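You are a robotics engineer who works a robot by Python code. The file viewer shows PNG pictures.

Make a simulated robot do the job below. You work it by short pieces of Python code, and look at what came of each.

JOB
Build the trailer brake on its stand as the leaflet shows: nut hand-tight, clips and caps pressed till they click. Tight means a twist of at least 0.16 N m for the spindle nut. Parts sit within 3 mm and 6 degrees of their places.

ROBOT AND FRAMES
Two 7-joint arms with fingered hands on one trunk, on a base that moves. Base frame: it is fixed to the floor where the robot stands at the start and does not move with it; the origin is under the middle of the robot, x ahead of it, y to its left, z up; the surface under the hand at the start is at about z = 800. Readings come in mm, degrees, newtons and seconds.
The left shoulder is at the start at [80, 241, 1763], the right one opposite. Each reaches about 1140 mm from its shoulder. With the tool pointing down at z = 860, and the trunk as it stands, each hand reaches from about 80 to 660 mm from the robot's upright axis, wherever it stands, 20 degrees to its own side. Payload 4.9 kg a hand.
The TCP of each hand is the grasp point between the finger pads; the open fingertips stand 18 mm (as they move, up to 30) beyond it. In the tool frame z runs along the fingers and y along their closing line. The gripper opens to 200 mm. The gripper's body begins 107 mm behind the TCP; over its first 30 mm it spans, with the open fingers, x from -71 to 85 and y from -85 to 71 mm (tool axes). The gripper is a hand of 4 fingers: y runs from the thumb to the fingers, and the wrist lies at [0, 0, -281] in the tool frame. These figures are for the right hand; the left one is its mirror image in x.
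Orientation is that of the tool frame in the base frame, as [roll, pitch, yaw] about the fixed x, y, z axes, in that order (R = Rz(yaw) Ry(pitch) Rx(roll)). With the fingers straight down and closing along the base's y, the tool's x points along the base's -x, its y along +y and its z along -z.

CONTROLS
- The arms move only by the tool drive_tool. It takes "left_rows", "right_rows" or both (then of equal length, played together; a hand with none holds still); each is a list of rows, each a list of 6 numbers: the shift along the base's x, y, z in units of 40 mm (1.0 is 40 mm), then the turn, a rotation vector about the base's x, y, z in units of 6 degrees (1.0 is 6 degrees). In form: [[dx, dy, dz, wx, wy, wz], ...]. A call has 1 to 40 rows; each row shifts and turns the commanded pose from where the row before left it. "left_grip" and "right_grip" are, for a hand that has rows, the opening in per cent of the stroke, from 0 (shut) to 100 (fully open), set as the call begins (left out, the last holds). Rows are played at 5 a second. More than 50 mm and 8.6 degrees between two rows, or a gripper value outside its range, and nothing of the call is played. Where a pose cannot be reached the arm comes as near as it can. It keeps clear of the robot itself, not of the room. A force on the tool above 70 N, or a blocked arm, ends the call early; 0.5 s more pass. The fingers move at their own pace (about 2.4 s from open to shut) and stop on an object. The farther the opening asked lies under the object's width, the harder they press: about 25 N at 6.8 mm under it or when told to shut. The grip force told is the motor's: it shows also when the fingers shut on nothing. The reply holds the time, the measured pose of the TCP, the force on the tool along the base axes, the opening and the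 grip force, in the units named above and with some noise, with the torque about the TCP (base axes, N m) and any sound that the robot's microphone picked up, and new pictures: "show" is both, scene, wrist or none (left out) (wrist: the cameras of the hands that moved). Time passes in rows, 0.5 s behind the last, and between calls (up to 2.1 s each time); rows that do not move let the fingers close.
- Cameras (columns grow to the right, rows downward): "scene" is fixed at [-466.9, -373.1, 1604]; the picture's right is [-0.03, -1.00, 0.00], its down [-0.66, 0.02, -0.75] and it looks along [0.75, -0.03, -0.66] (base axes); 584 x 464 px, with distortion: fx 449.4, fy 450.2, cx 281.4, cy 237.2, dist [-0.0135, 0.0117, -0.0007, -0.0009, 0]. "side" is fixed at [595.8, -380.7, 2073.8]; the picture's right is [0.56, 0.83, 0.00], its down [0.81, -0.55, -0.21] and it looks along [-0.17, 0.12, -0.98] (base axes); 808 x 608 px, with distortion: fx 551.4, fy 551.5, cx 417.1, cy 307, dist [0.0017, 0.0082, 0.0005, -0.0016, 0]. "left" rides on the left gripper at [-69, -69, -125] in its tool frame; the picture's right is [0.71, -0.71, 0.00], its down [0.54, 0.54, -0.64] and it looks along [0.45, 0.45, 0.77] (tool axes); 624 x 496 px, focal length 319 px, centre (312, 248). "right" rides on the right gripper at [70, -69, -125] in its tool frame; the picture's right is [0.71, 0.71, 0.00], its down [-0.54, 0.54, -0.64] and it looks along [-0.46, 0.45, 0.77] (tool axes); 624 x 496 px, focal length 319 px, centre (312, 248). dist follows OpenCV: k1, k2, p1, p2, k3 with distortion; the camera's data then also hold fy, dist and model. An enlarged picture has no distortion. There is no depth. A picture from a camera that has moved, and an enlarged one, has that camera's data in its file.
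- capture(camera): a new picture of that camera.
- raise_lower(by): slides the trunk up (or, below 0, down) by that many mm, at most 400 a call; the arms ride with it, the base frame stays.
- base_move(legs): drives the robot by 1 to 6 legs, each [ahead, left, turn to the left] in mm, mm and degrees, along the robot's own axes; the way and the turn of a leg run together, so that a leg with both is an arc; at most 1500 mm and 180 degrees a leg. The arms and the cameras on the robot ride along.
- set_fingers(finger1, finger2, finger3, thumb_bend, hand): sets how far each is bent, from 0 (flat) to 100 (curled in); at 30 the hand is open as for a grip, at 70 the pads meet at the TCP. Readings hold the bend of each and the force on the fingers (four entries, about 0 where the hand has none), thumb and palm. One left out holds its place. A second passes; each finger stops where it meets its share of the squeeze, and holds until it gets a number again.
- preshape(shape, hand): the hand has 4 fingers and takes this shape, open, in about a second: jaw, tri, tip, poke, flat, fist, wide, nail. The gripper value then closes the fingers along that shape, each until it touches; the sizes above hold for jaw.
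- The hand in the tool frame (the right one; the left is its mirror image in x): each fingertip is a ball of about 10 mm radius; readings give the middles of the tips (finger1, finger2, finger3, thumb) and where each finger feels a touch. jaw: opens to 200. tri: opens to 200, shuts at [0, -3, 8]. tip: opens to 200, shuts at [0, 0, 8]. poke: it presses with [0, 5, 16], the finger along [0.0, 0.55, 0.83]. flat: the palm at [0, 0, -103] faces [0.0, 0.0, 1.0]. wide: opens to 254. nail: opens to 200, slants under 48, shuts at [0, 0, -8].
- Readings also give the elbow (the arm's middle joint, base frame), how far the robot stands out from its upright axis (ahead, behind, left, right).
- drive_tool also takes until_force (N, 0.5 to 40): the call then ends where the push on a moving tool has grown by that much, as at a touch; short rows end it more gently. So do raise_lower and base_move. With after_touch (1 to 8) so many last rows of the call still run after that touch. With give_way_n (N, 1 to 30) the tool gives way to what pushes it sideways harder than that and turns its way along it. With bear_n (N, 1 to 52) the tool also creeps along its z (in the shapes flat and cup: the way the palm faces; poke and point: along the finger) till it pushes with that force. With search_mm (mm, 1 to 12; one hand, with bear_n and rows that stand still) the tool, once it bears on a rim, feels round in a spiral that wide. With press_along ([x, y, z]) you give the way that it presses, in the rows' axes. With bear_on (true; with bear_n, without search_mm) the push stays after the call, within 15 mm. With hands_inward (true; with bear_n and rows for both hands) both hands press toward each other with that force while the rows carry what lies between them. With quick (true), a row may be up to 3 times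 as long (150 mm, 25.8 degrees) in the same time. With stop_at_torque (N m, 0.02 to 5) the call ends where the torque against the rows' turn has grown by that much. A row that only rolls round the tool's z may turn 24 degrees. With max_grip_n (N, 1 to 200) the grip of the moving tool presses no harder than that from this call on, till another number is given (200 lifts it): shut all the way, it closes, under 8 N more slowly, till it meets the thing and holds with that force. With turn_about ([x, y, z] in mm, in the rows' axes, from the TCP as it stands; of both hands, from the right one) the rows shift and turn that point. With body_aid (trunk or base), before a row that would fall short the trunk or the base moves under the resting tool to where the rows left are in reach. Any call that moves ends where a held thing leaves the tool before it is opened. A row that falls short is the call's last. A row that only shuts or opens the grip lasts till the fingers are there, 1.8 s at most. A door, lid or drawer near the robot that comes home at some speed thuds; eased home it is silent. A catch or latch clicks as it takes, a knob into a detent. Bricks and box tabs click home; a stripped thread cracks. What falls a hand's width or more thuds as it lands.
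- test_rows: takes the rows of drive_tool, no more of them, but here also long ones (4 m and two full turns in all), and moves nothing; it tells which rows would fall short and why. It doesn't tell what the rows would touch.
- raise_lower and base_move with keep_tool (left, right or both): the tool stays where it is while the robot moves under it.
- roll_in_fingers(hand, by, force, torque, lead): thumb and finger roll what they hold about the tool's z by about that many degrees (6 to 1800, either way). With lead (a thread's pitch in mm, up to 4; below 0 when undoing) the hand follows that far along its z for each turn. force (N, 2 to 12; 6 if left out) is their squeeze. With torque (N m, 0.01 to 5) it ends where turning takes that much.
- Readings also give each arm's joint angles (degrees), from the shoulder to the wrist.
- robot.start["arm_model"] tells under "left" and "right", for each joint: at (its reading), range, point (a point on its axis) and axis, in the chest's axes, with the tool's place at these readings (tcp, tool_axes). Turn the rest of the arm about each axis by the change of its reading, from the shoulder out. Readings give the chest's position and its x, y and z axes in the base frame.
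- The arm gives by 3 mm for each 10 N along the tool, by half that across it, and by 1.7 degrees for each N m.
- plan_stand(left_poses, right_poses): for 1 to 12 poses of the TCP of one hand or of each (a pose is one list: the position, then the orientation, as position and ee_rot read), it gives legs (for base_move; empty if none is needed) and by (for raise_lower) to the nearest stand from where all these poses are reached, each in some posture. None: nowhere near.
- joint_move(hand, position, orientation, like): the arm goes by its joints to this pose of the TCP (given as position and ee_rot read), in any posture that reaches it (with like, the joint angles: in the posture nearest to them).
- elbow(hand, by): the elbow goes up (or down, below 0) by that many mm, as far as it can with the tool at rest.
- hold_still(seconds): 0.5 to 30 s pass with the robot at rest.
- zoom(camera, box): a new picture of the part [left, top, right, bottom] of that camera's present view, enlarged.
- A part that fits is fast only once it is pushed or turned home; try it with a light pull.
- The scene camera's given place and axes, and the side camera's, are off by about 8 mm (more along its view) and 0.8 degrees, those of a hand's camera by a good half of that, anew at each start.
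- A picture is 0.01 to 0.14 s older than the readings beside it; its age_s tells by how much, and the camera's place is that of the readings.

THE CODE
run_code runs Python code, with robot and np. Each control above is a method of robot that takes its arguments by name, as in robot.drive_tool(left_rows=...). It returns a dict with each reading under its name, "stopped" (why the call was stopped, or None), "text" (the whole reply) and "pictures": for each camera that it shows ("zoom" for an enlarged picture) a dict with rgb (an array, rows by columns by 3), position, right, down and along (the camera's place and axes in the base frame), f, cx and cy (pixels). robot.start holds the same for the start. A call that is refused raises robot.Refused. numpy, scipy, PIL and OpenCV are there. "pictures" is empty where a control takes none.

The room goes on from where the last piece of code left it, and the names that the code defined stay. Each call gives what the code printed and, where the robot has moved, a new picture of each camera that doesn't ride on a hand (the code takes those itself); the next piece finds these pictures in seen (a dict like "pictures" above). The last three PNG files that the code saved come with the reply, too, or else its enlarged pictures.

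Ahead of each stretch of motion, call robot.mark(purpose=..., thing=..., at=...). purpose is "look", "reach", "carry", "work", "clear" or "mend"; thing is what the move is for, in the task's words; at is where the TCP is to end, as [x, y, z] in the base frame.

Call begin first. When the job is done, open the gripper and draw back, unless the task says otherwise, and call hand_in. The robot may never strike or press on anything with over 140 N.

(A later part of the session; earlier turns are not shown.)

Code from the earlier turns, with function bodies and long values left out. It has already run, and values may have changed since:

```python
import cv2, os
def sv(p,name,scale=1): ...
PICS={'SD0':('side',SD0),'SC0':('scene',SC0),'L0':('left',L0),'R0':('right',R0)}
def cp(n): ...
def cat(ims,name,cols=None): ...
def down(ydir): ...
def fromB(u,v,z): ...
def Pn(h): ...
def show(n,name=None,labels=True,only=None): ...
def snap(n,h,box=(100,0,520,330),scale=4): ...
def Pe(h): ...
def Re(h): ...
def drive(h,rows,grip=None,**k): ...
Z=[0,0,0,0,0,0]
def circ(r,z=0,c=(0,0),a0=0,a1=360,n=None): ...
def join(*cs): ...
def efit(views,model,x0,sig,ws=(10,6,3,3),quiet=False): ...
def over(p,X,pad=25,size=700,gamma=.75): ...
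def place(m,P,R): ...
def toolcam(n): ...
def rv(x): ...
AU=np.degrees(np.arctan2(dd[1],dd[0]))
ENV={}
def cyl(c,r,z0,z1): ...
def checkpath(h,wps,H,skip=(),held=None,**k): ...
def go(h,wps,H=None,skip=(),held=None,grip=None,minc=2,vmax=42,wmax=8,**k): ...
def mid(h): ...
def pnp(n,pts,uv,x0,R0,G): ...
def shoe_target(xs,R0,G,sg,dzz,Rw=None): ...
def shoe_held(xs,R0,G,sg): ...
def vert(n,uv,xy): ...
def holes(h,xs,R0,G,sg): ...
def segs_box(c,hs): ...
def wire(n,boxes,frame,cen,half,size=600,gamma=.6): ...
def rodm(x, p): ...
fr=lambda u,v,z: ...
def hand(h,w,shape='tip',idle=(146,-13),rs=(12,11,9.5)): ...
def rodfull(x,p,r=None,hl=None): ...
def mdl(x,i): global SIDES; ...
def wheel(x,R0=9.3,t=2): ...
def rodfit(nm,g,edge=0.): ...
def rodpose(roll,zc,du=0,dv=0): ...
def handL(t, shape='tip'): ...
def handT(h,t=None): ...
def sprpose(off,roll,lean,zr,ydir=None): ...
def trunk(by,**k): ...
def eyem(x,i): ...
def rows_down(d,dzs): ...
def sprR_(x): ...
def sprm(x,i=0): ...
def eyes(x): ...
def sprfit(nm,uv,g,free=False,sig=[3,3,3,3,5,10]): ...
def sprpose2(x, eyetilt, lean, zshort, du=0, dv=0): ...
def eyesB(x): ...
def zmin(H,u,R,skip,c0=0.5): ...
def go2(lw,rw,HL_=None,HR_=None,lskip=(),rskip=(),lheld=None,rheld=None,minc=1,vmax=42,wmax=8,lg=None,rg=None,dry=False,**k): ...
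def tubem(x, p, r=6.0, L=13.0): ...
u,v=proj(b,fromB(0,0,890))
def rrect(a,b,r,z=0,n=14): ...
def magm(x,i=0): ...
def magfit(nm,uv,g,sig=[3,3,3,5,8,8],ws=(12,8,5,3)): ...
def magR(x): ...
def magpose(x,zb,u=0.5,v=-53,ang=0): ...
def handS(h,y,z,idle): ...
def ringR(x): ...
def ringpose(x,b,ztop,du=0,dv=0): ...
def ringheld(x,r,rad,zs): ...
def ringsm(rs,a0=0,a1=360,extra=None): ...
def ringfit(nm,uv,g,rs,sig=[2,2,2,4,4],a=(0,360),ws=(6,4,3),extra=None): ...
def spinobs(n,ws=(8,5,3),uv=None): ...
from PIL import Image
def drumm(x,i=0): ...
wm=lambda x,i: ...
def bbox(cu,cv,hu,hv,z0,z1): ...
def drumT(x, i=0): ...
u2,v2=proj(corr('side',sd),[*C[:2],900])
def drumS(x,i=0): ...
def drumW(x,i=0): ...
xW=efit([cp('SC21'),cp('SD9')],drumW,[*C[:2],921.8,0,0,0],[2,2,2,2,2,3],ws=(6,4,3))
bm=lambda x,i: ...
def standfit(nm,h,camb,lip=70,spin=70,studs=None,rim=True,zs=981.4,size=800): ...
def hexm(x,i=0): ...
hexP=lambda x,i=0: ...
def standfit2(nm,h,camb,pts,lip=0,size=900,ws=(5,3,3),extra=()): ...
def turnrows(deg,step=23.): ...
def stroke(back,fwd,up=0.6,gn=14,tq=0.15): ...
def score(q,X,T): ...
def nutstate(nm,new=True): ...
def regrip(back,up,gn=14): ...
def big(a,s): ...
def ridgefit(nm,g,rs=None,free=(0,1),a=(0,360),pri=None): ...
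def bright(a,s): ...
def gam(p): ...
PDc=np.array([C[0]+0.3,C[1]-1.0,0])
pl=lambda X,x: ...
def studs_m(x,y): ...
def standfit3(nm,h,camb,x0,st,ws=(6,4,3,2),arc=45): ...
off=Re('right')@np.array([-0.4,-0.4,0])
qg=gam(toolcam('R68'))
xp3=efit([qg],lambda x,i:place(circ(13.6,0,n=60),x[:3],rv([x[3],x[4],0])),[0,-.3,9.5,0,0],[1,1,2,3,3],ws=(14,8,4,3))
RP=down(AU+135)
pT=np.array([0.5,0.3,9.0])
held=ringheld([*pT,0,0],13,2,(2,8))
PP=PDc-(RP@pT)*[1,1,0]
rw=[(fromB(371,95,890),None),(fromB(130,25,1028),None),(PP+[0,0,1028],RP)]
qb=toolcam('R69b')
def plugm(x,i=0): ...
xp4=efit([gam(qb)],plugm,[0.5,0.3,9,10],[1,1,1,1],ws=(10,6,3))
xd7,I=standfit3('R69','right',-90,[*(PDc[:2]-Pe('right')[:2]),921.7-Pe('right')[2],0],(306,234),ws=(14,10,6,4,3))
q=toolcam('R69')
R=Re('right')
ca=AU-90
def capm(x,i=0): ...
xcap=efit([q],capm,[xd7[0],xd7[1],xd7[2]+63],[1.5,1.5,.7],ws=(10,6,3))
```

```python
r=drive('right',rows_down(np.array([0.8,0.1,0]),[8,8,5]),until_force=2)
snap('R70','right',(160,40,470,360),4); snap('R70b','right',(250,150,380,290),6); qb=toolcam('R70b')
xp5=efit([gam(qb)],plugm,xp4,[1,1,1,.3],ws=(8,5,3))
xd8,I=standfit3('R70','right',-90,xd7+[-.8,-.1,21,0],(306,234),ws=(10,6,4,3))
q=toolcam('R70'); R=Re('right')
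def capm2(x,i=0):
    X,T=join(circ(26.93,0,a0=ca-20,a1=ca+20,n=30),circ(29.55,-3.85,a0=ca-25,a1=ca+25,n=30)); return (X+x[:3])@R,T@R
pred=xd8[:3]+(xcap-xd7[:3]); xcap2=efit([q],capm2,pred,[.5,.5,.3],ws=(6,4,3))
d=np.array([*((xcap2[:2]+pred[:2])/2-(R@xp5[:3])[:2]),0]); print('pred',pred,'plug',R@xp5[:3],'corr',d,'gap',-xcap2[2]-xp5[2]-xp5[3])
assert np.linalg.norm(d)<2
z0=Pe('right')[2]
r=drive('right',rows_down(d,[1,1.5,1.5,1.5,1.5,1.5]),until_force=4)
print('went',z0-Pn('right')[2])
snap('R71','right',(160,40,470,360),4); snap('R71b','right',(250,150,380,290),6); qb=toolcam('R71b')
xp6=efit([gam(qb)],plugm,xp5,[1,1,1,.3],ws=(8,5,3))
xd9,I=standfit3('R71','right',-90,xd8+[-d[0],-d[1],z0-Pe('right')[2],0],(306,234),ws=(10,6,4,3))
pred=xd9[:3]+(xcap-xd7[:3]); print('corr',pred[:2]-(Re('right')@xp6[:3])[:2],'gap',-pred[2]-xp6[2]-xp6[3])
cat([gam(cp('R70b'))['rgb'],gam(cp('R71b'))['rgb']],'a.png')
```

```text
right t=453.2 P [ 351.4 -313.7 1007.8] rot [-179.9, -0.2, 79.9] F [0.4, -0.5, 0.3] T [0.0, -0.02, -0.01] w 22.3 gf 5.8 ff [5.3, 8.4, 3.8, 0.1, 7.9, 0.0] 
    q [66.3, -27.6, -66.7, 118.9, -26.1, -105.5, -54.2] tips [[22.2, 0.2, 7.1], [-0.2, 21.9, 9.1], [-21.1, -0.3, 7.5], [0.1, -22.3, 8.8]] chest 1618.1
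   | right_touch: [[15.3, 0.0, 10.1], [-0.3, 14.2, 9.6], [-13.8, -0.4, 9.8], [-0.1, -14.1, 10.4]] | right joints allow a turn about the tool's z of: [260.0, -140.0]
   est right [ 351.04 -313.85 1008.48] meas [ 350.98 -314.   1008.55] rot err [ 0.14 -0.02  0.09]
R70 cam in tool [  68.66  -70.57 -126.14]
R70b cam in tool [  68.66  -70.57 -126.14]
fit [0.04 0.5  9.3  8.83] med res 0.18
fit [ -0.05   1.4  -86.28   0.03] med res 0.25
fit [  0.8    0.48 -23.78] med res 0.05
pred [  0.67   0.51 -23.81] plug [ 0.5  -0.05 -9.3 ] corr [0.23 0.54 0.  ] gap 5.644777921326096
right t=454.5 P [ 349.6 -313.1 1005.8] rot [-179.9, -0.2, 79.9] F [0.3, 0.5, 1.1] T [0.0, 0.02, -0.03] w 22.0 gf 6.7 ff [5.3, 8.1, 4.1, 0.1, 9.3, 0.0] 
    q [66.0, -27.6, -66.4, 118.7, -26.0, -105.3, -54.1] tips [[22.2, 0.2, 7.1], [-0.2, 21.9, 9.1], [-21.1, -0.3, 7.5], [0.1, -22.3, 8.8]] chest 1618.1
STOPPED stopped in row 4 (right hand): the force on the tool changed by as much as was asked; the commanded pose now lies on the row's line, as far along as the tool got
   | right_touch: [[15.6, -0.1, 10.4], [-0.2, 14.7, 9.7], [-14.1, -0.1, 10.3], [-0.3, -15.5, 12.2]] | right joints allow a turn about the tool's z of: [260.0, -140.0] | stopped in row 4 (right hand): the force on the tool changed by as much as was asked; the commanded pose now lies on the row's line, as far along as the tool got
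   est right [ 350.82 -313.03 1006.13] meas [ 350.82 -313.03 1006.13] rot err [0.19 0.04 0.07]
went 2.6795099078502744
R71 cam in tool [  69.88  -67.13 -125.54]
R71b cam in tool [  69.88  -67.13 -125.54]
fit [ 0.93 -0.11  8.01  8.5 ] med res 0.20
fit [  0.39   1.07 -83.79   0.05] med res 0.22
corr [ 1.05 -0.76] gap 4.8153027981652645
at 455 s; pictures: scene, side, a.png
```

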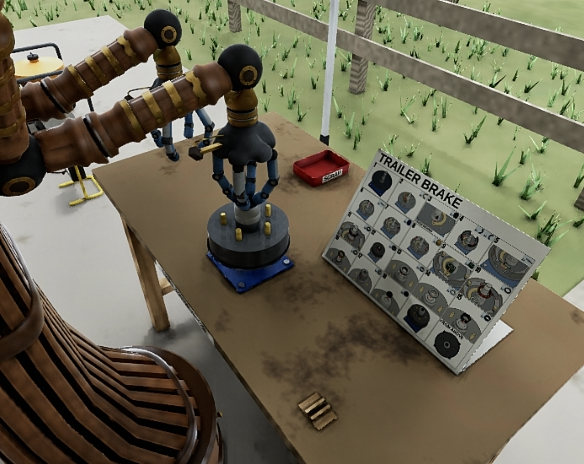

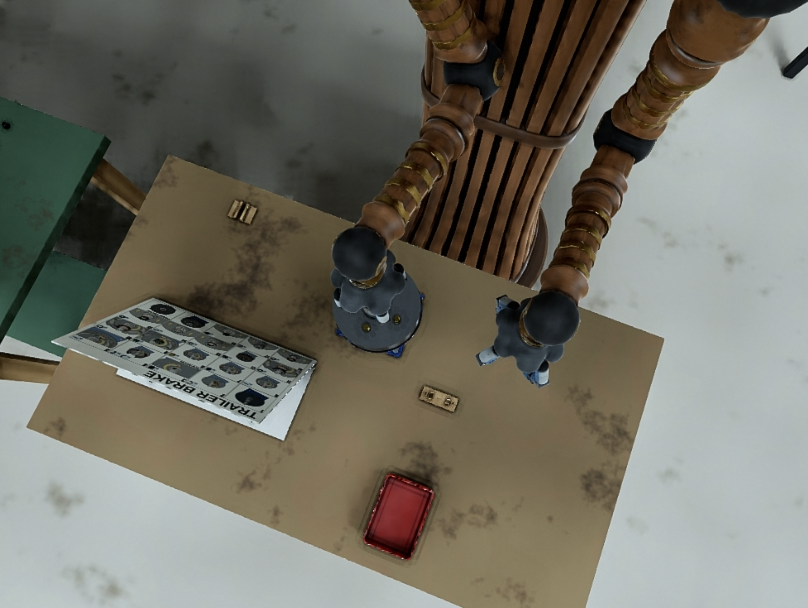

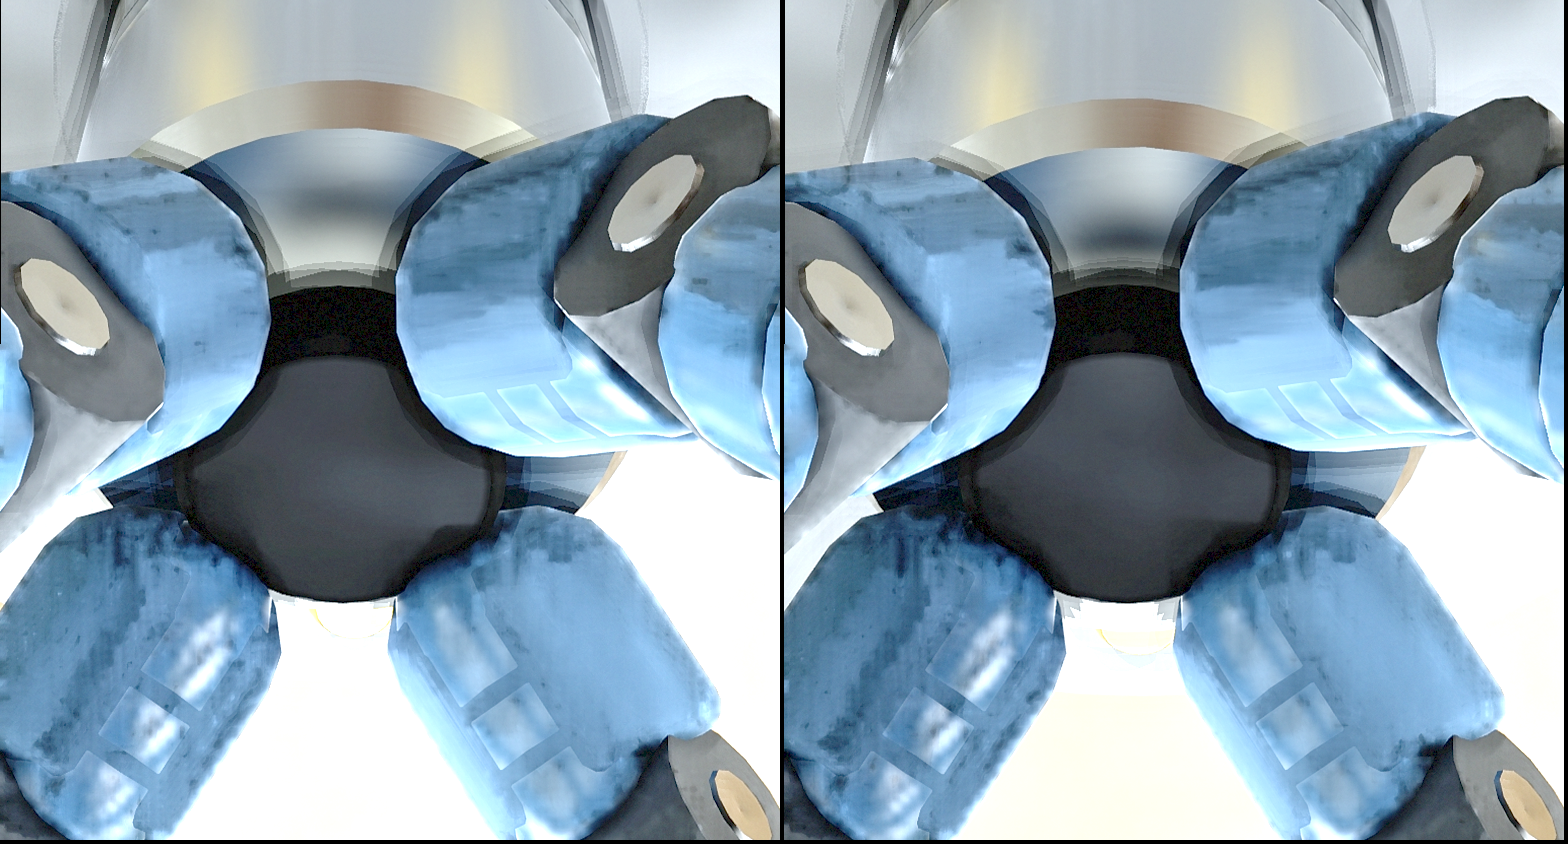

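```python
qb=toolcam('R71b'); R=Re('right')
xp7=efit([gam(qb)],lambda x,i:plugm([x[0],x[1],9.5,8.7]),[0.2,0.6],[1,1],ws=(6,4,3))
def capm3(x,i=0):
    X,T=join(circ(26.93,0,a0=ca-20,a1=ca+20,n=30),circ(29.55,-3.85,a0=ca-25,a1=ca+25,n=30),circ(26.93,0,a0=ca-112,a1=ca-102,n=12),circ(26.93,0,a0=ca+102,a1=ca+112,n=12)); return (X+x[:3])@R,T@R
xcap3=efit([qb],capm3,pred,[.7,.7,.4],ws=(8,5,3))
print('plug',R@[*xp7,9.5],'cap',xcap3,'corr',xcap3[:2]-(R@[*xp7,9.5])[:2])
snap('SC23','scene',(int(u-30),int(v-65),int(u+30),int(v-5)),6)
cat([over(qb,np.vstack([capm3(xcap3)[0],plugm([*xp7,9.5,8.7])[0],(circ(10.93,0)[0]+xcap3)@R]),size=900,gamma=.5),Image.fromarray(cp('SC23')['rgb']).resize((720,720))],'a.png')
```

```text
fit [0.21 0.56] med res 0.33
fit [  1.09   0.15 -21.1 ] med res 0.16
plug [ 0.59  0.1  -9.5 ] cap [  1.09   0.15 -21.1 ] corr [0.49 0.05]
at 455 s; pictures: a.png
```

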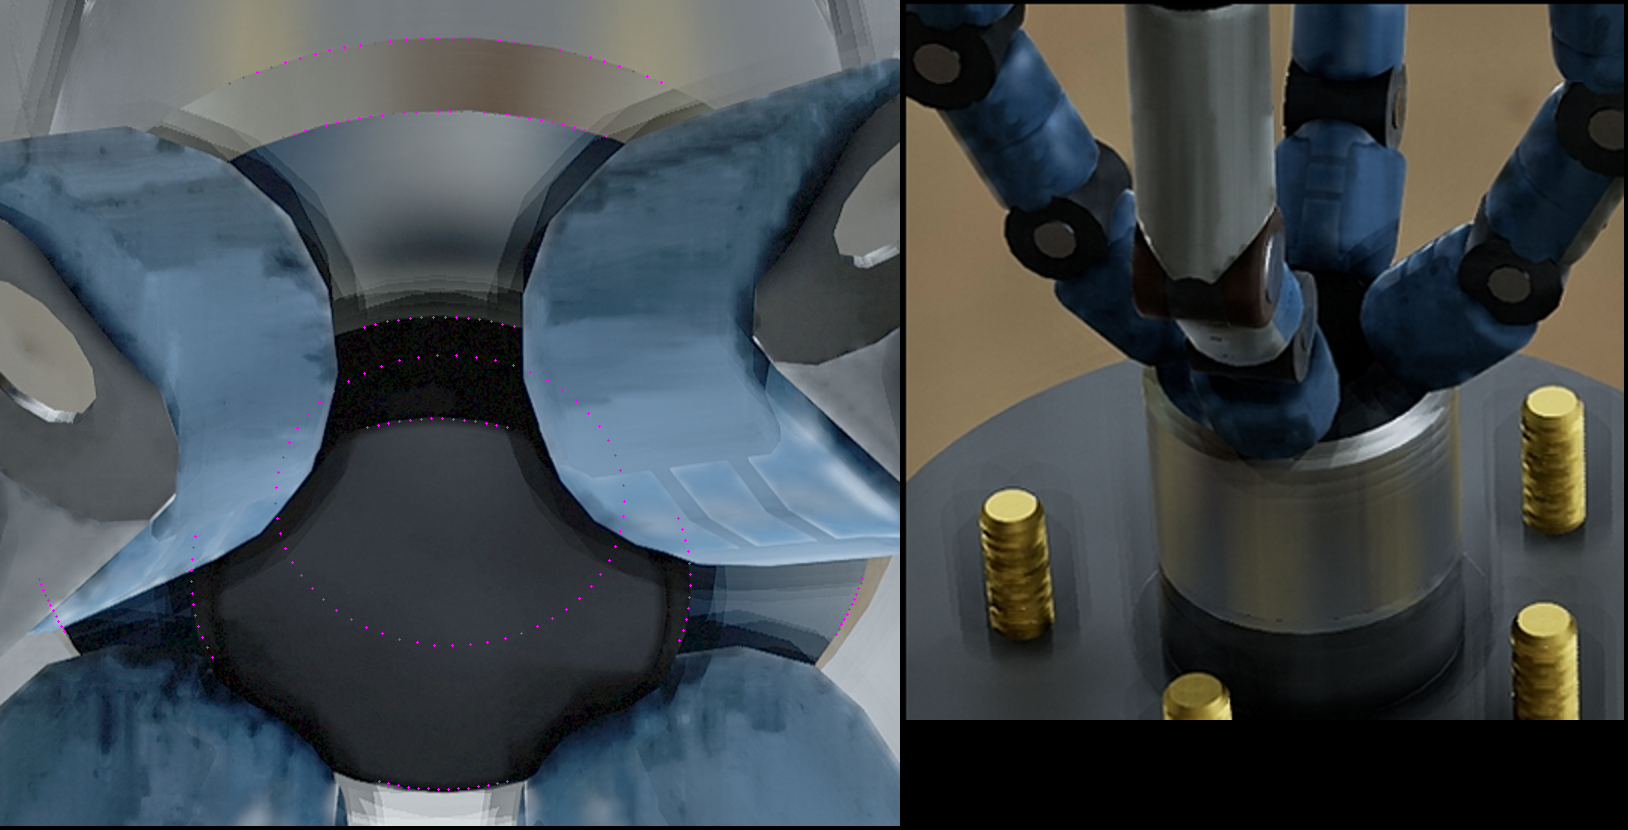

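```python
r=drive('right',[[0.45/40,0,0,0,0,0],Z],bear_n=4)
snap('R72b','right',(250,150,380,290),6); qb=toolcam('R72b'); R=Re('right')
xp8=efit([gam(qb)],lambda x,i:plugm([x[0],x[1],9.5,8.7]),xp7,[1,1],ws=(6,4,3))
xcap4=efit([qb],capm3,xcap3,[.7,.7,.7],ws=(10,6,3)); cr=xcap4[:2]-(R@[*xp8,9.5])[:2]; print('corr',cr)
if np.linalg.norm(cr)<0.8:
    r=drive('right',[[0,0,1.0/40,0,0,0],Z],grip=20)
    snap('R73b','right',(250,150,380,290),6)
    cat([gam(cp('R72b'))['rgb'],gam(cp('R73b'))['rgb']],'a.png')
else: sv(gam(cp('R72b')),'a.png')
```

```text
right t=455.1 P [ 351.2 -314.5 1007.1] rot [-179.9, -0.1, 80.0] F [-0.8, 0.9, 3.5] T [0.05, 0.13, -0.01] w 22.0 gf 6.1 ff [5.2, 7.7, 4.2, 0.1, 10.7, 0.1] 
    q [66.2, -27.5, -66.7, 118.6, -26.1, -105.4, -53.9] tips [[22.2, 0.2, 7.1], [-0.2, 21.9, 9.1], [-21.1, -0.3, 7.5], [0.1, -22.3, 8.8]] chest 1618.2
   | right_touch: [[14.5, -1.0, 9.6], [-0.8, 14.9, 10.2], [-13.2, 0.2, 10.6], [-0.1, -17.1, 14.2]] | right joints allow a turn about the tool's z of: [260.0, -140.0]
   est right [ 351.26 -313.65 1007.21] meas [ 351.26 -313.65 1007.21] rot err [0.11 0.06 0.05]
R72b cam in tool [  71.18  -69.39 -125.16]
fit [0.18 0.49] med res 0.48
fit [  0.43   0.9  -19.34] med res 0.45
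corr [-0.08  0.8 ]
at 455 s; pictures: scene, side, a.png
```

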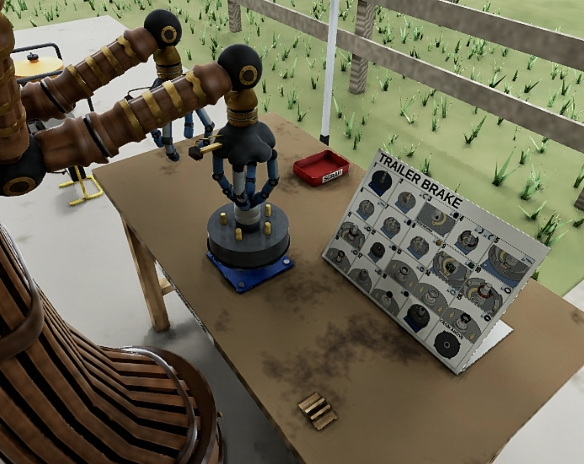

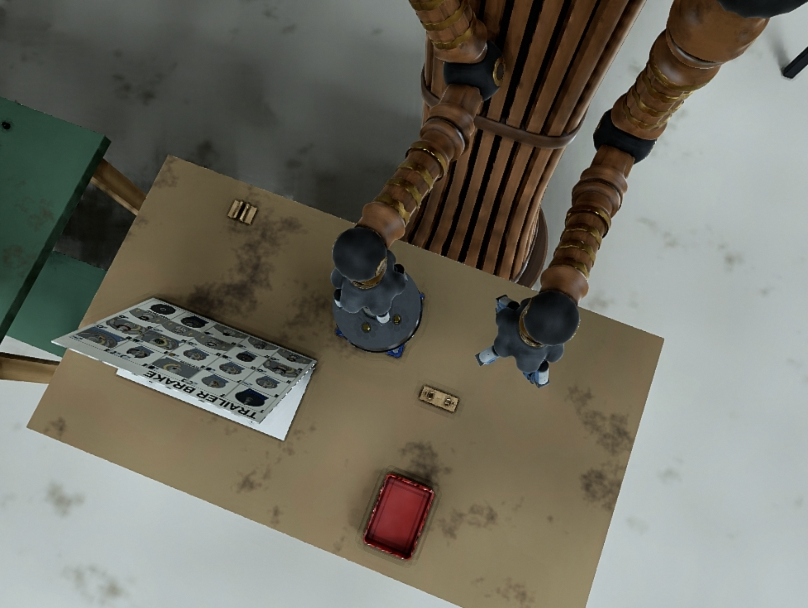

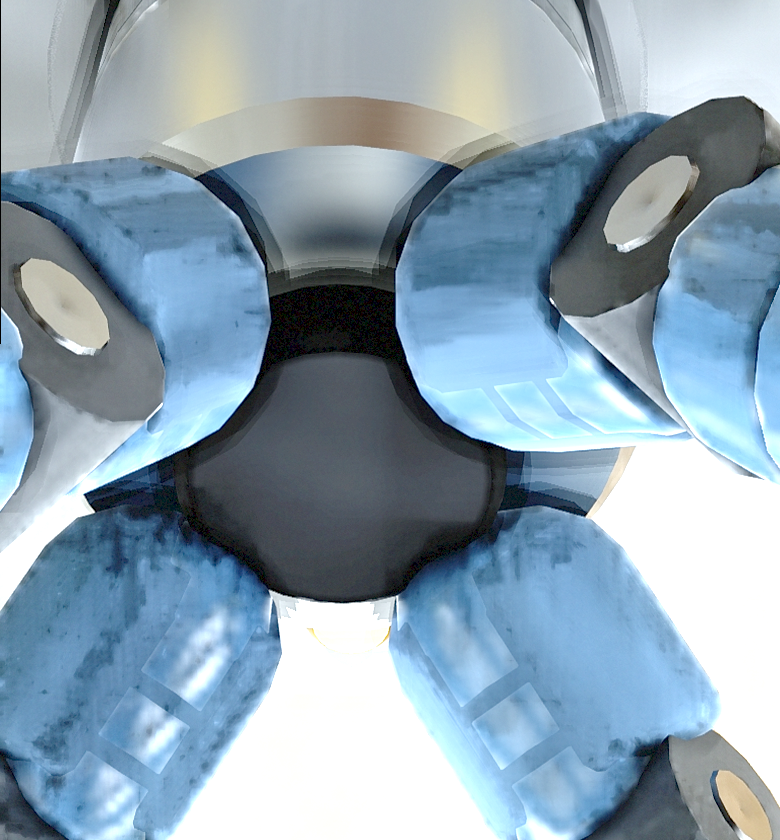

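```python
r=drive('right',[[0,0,1.0/40,0,0,0],Z],grip=20)
snap('R73b','right',(250,150,380,290),6); qb=toolcam('R73b'); R=Re('right')
xcap5=efit([qb],capm3,[0.6,0.1,-21.3],[.7,.7,.4],ws=(10,6,3))
def plugm2(x,i=0):
    return place(join(circ(15,2.3,a0=15,a1=70,n=16),circ(15,2.3,a0=200,a1=255,n=16),circ(15,8.7,a0=290,a1=340,n=16),circ(13.5,0,a0=280,a1=350,n=20),circ(13.7,0,a0=105,a1=165,n=20)),x[:3],rv([x[3],x[4],0]))
xp9=efit([gam(qb)],plugm2,[0.2,0.5,12,0,0],[.7,.7,2,3,3],ws=(14,8,5,3))
print('plug rel cap',R@xp9[:3]-xcap5)
cat([gam(cp('R72b'))['rgb'],gam(cp('R73b'))['rgb'],over(gam(qb),plugm2(xp9)[0],size=500)],'a.png')
```

```text
right t=456.5 P [ 351.2 -314.9 1006.7] rot [179.9, -0.1, 80.0] F [0.2, 0.1, -0.7] T [0.0, -0.03, -0.01] w 42.4 gf 0.0 ff [0.0, 0.0, 0.0, 0.1, 0.1, 0.1] 
    q [66.1, -27.6, -66.5, 118.6, -26.0, -105.2, -54.0] tips [[30.1, -0.5, 7.8], [-0.5, 29.6, 7.7], [-30.1, 0.1, 7.7], [-0.2, -29.7, 8.4]] chest 1618.1
   | right joints allow a turn about the tool's z of: [260.0, -140.0]
   est right [ 351.16 -314.28 1007.59] meas [ 351.03 -315.12 1006.76] rot err [ 0.07 -0.11  0.13]
R73b cam in tool [  68.84  -69.56 -125.1 ]
fit [  0.29   1.45 -18.92] med res 0.34
fit [ 0.17  0.51 10.57  0.34  0.2 ] med res 0.31
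plug rel cap [ 0.24 -1.37  8.34]
at 457 s; pictures: scene, side
```

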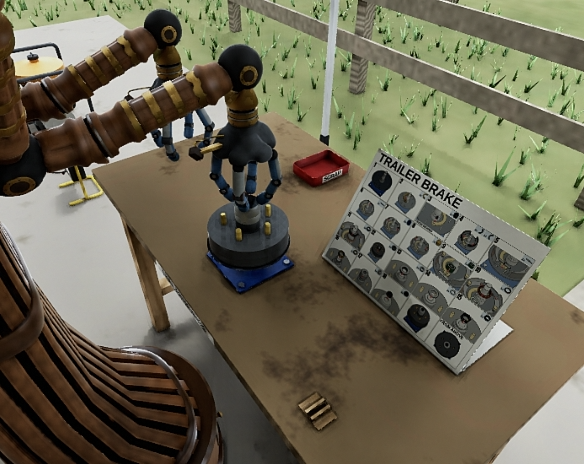

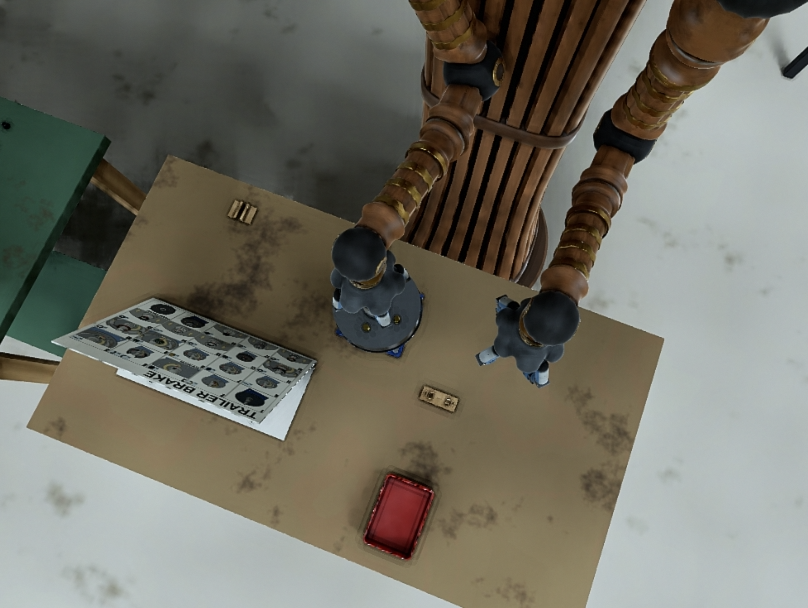

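```python
snap('R74','right',(160,40,470,360),4); snap('SC24','scene',(int(u-25),int(v-60),int(u+25),int(v-15)),6)
xd10,I=standfit3('R74','right',-90,xd9,(306,234),ws=(10,6,4,3)); pred=xd10[:3]+(xcap-xd7[:3]); print('cap from drum',pred,'plug',R@xp9[:3])
A=over(qb,np.vstack([capm3(xcap5)[0],plugm2(xp9)[0]]),size=900,gamma=.5)
cat([A,Image.fromarray(gam(cp('SC24'))['rgb']).resize((800,720),Image.BICUBIC)],'d.png')
cat([gam(cp('R72b'))['rgb'],gam(cp('R73b'))['rgb']],'e.png')
```

```text
R74 cam in tool [  68.84  -69.56 -125.1 ]
fit [ -0.36   1.27 -83.1   -0.23] med res 0.38
cap from drum [  0.36   0.39 -20.63] plug [  0.53   0.08 -10.57]
at 457 s; pictures: d.png, e.png
```

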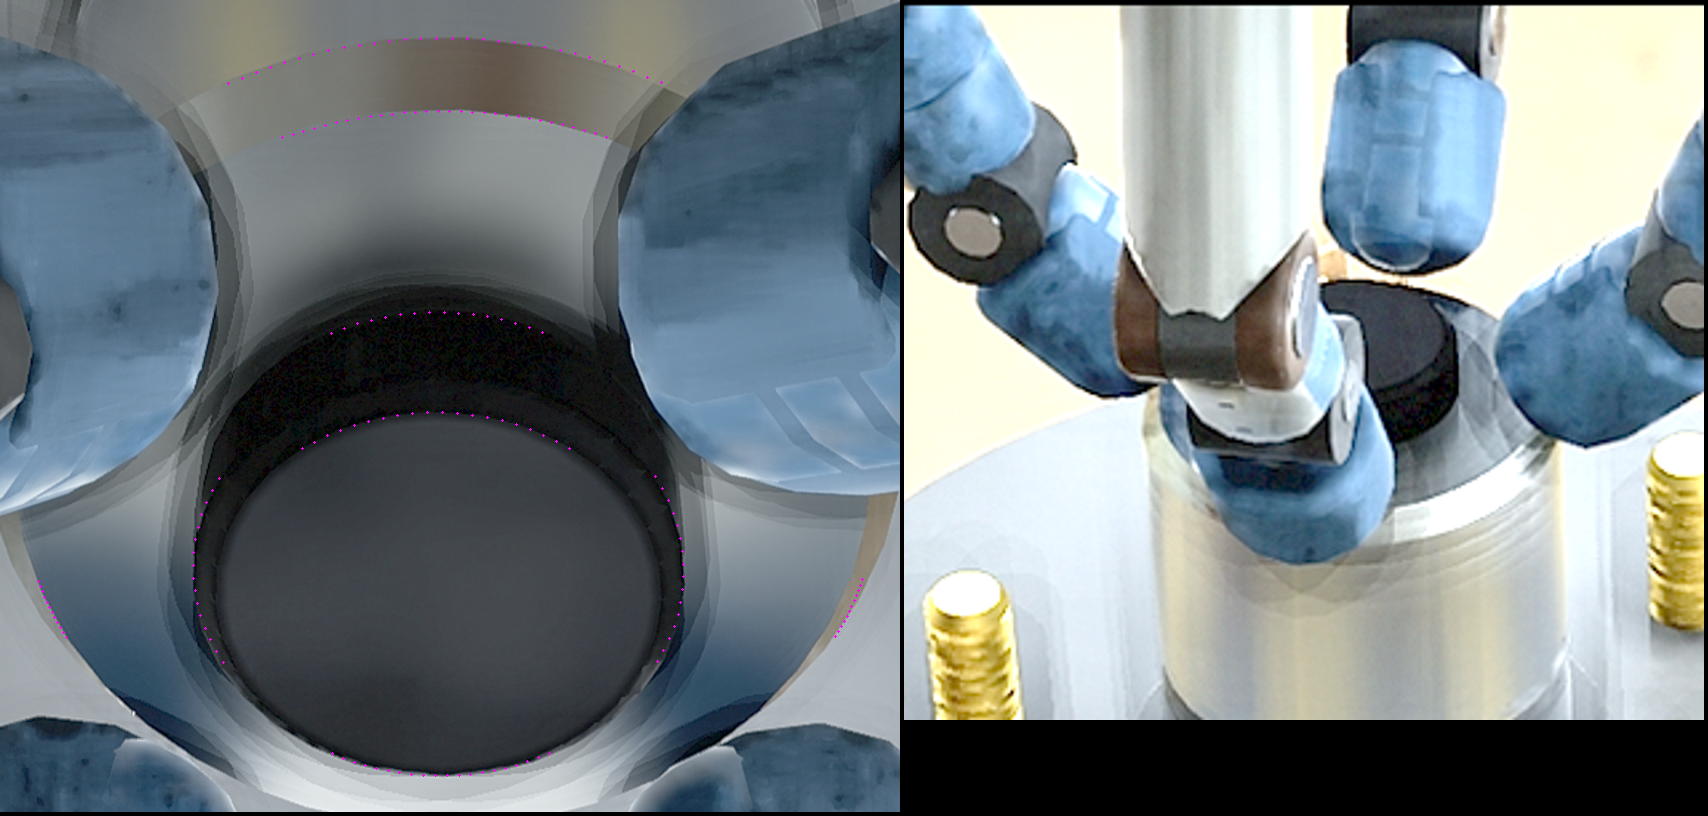

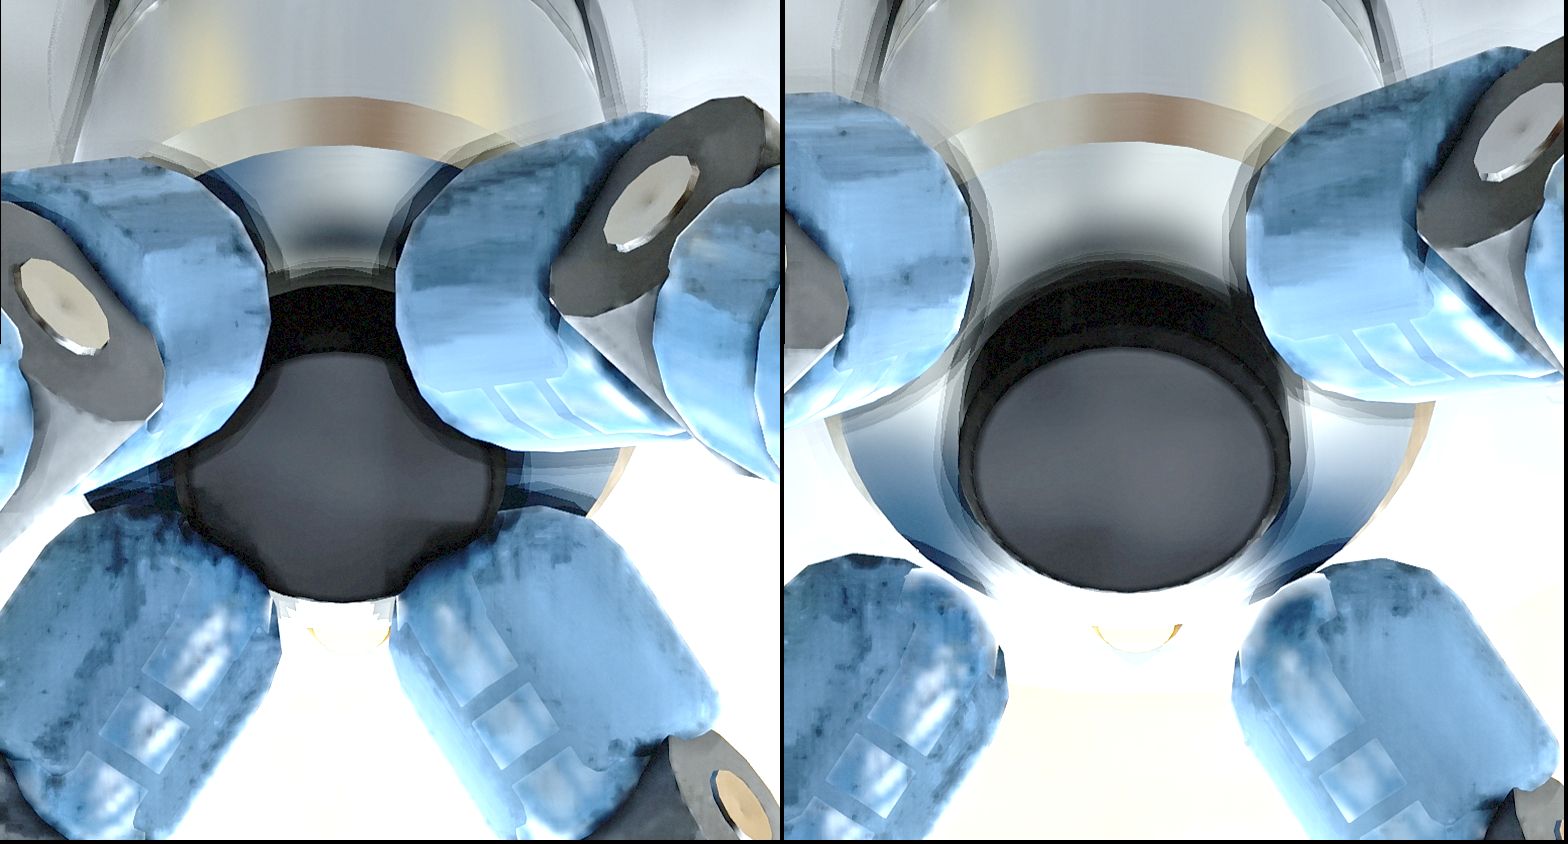

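```python
robot.mark(purpose='work',thing='plug',at=[*np.round(Pe('right')[:2],1).tolist(),1013.0])
off=R@xp9[:3]*[1,1,0]
r=drive('right',rows_down(off*0.7,[-7,-7]))
r=drive('right',[Z],grip=0,max_grip_n=200)
z0=Pe('right')[2]
r=drive('right',rows_down(np.zeros(3),[1.5]*11),until_force=22)
print('went',z0-Pn('right')[2])
snap('R75b','right',(250,150,380,290),6); snap('SC25','scene',(int(u-25),int(v-60),int(u+25),int(v-15)),6)
cat([gam(cp('R75b'))['rgb'],Image.fromarray(gam(cp('SC25'))['rgb']).resize((800,720),Image.BICUBIC)],'a.png')
```

```text
right t=457.2 P [ 351.4 -314.9 1022.1] rot [179.9, 0.0, 80.0] F [0.1, -0.8, -0.7] T [0.02, 0.03, -0.02] w 42.4 gf 0.0 ff [0.0, 0.0, 0.1, 0.0, 0.0, 0.0] 
    q [66.6, -27.2, -68.0, 120.1, -26.3, -107.2, -53.9] tips [[30.1, -0.5, 7.8], [-0.5, 29.6, 7.7], [-30.1, 0.1, 7.7], [-0.2, -29.7, 8.4]] chest 1618.1
   | right joints allow a turn about the tool's z of: [260.0, -140.0]
   est right [ 351.65 -314.35 1021.54] meas [ 351.92 -314.63 1021.44] rot err [-0.03 -0.1   0.09]
right t=459.3 P [ 351.5 -314.6 1021.6] rot [179.9, -0.1, 80.0] F [0.2, -0.1, -0.6] T [-0.01, -0.04, 0.02] w 0.1 gf 24.9 ff [0.1, 0.0, 0.1, 0.0, 0.0, 0.0] 
    q [66.6, -27.2, -68.0, 120.0, -26.2, -107.2, -53.9] tips [[8.5, -0.2, 10.0], [-0.6, 10.3, 9.6], [-8.7, -0.3, 10.9], [0.0, -11.3, 8.8]] chest 1618.1
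   | left_mean force: [0.07, 0.0, 0.2] | right_mean force: [0.06, 0.0, 0.01] | right joints allow a turn about the tool's z of: [260.0, -140.0]
   est right [ 351.74 -314.33 1021.38] meas [ 352.01 -314.27 1020.91] rot err [ 0.06 -0.1   0.1 ]
right t=461.7 P [ 352.6 -314.6 1016.3] rot [179.9, -0.1, 80.0] F [0.4, -0.9, 1.8] T [-0.01, -0.04, 0.0] w 0.1 gf 25.2 ff [0.0, 0.0, 0.0, 0.0, 0.0, 0.0] 
    q [66.1, -27.0, -67.6, 119.7, -25.9, -106.9, -53.5] tips [[9.3, -0.3, 8.8], [-0.4, 9.5, 8.4], [-9.1, 0.5, 9.1], [-0.5, -9.7, 9.5]] chest 1617.9
STOPPED stopped in row 10 (right hand): the force on the tool changed by as much as was asked; the commanded pose now lies on the row's line, as far along as the tool got
   | right joints allow a turn about the tool's z of: [260.0, -140.0] | heard: snap | stopped in row 10 (right hand): the force on the tool changed by as much as was asked; the commanded pose now lies on the row's line, as far along as the tool got
   est right [ 352.13 -314.16 1016.22] meas [ 352.13 -314.16 1016.22] rot err [ 0.04 -0.08  0.12]
went 5.081604785285094
R75b cam in tool [  70.25  -70.21 -124.8 ]
at 462 s; pictures: scene, side, a.png
```

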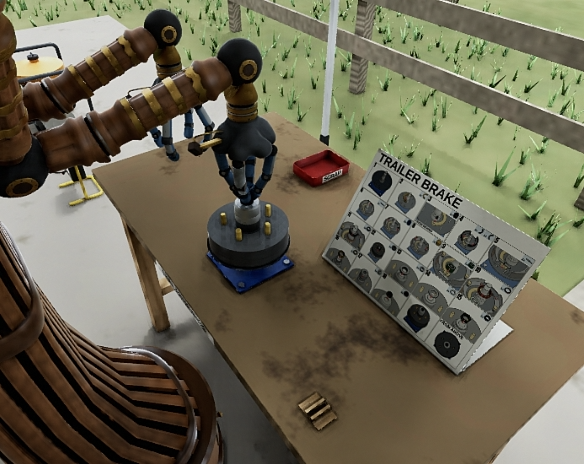

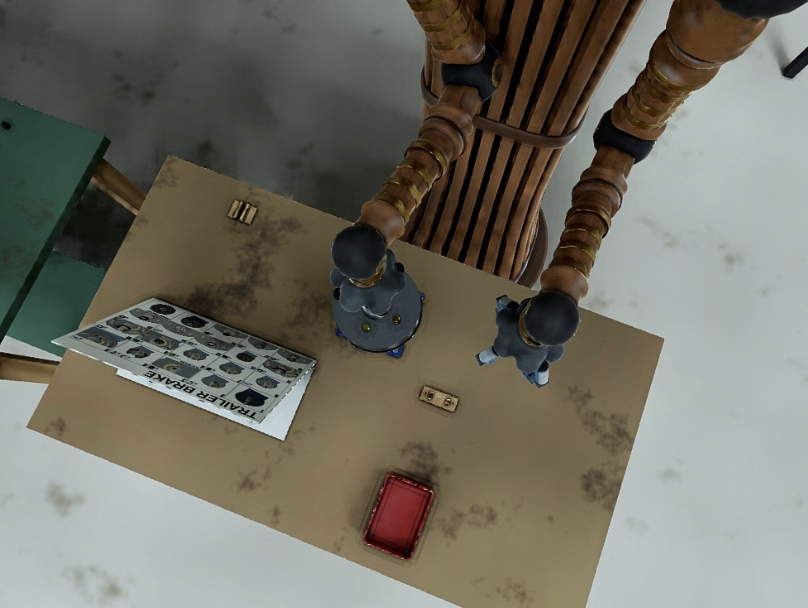

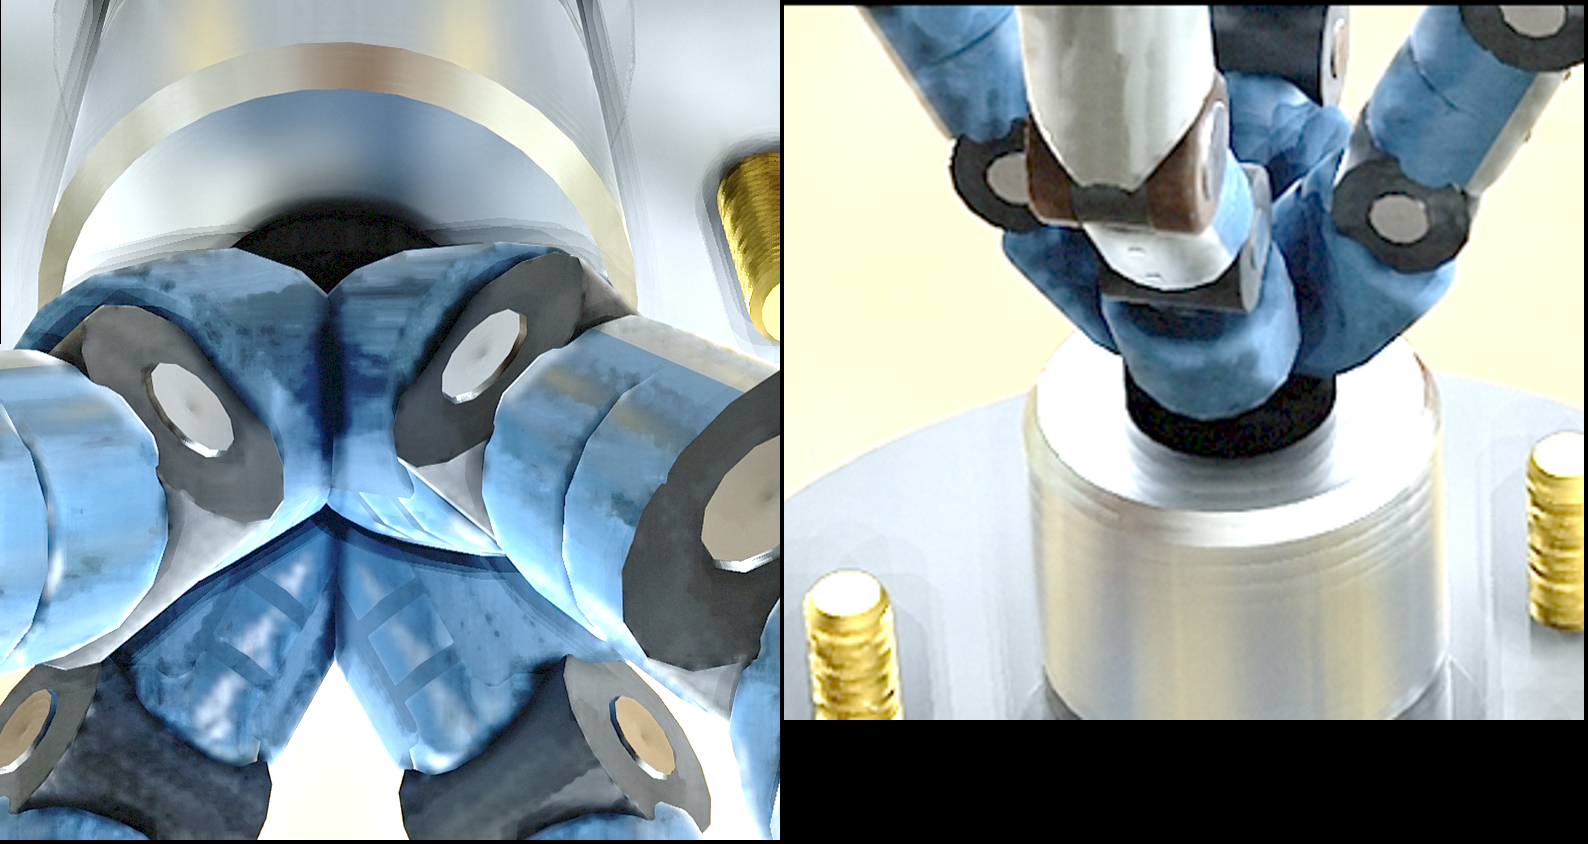

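```python
ENV['plug']=cyl(PDc,15,985,995.5)
end=fromB(260,-10,1050)
robot.mark(purpose='clear',thing='plug',at=np.round(end,1).tolist())
rw=[(np.array([*Pe('right')[:2],1056.]),None),(end,None)]
checkpath('right',rw,hand('right',10,'jaw'),skip=('plug',))
r=go('right',rw,hand('right',100,'jaw'),grip=50,minc=5)
snap('SC26','scene',(int(u-55),int(v-60),int(u+55),int(v+55)),6); snap('SD11','side',(int(u2-55),int(v2-55),int(u2+55),int(v2+55)),6)
xW2=efit([cp('SC26'),cp('SD11')],lambda x,i:place(join(circ(94.3,0,n=90),*[circ(4.8,28.8,(56.3*np.cos(np.radians(AU+x[5]+a)),56.3*np.sin(np.radians(AU+x[5]+a))),n=16) for a in (18,90,162,234,306)]),np.array(x[:3]),rv([x[3],x[4],0])),xW,[2,2,2,2,2,3],ws=(6,4,3))
cat([Image.fromarray(cp('SC26')['rgb']).resize((880,920),Image.LANCZOS),Image.fromarray((255*(cp('SD11')['rgb']/255)**.7).astype(np.uint8)).resize((880,880),Image.LANCZOS)],'a.png')
# compare with the start: things that were not to move
sd=robot.capture(camera='side')['pictures']['side']; s0=PICS['SD0'][1]; print(s0['rgb'].shape,s0['f'],s0['cx'],s0['cy'])
k=s0['f']/sd['f']; M=np.array([[k,0,s0['cx']-k*sd['cx']],[0,k,s0['cy']-k*sd['cy']]],np.float32)
now=cv2.warpAffine(sd['rgb'],M,(s0['rgb'].shape[1],s0['rgb'].shape[0]),flags=cv2.INTER_CUBIC)
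sc_=900/now.shape[1]; rs=lambda a:Image.fromarray(a).resize((900,int(a.shape[0]*sc_)),Image.LANCZOS)
cat([rs(s0['rgb']),rs(now)],'b.png')
```

```text
path 10 rows [(13.2, 'dust', 'f2n', 0), (16.8, 'spindle', '+xn', 0), (18.2, 'retainer', 'f2n', 0), (26.6, 'nut', 'f2n', 0)]
path 10 rows [(29.0, 'dust', '+x', 0), (36.4, 'plug', '+x', 0), (39.6, 'retainer', '+x', 0), (44.0, 'nut', '+x', 0)]
right t=464.2 P [ 132.  -453.6 1048.8] rot [179.9, -0.2, 80.1] F [-0.4, 0.0, -0.5] T [0.01, -0.02, 0.02] w 99.7 gf 0.1 ff [0.0, 0.0, 0.1, 0.1, 0.0, 0.0] 
    q [93.6, -19.4, -62.2, 125.7, -18.8, -115.3, -85.5] tips [[58.6, -0.3, 7.9], [-0.3, 59.0, 8.1], [-58.8, -0.5, 7.7], [0.2, -60.6, 7.9]] chest 1618.0
   | right joints allow a turn about the tool's z of: [270.0, -80.0]
   est right [ 132.09 -453.06 1049.43] meas [ 131.87 -453.49 1049.08] rot err [ 0.17 -0.15  0.16]
fit [ 351.49 -312.2   920.62    0.79   -0.15   -0.  ] med res 0.32
(2400, 2820, 3) 3308.3999999999996 1362.6000000000001 762.0
at 464 s; pictures: scene, side, a.png, b.png
```

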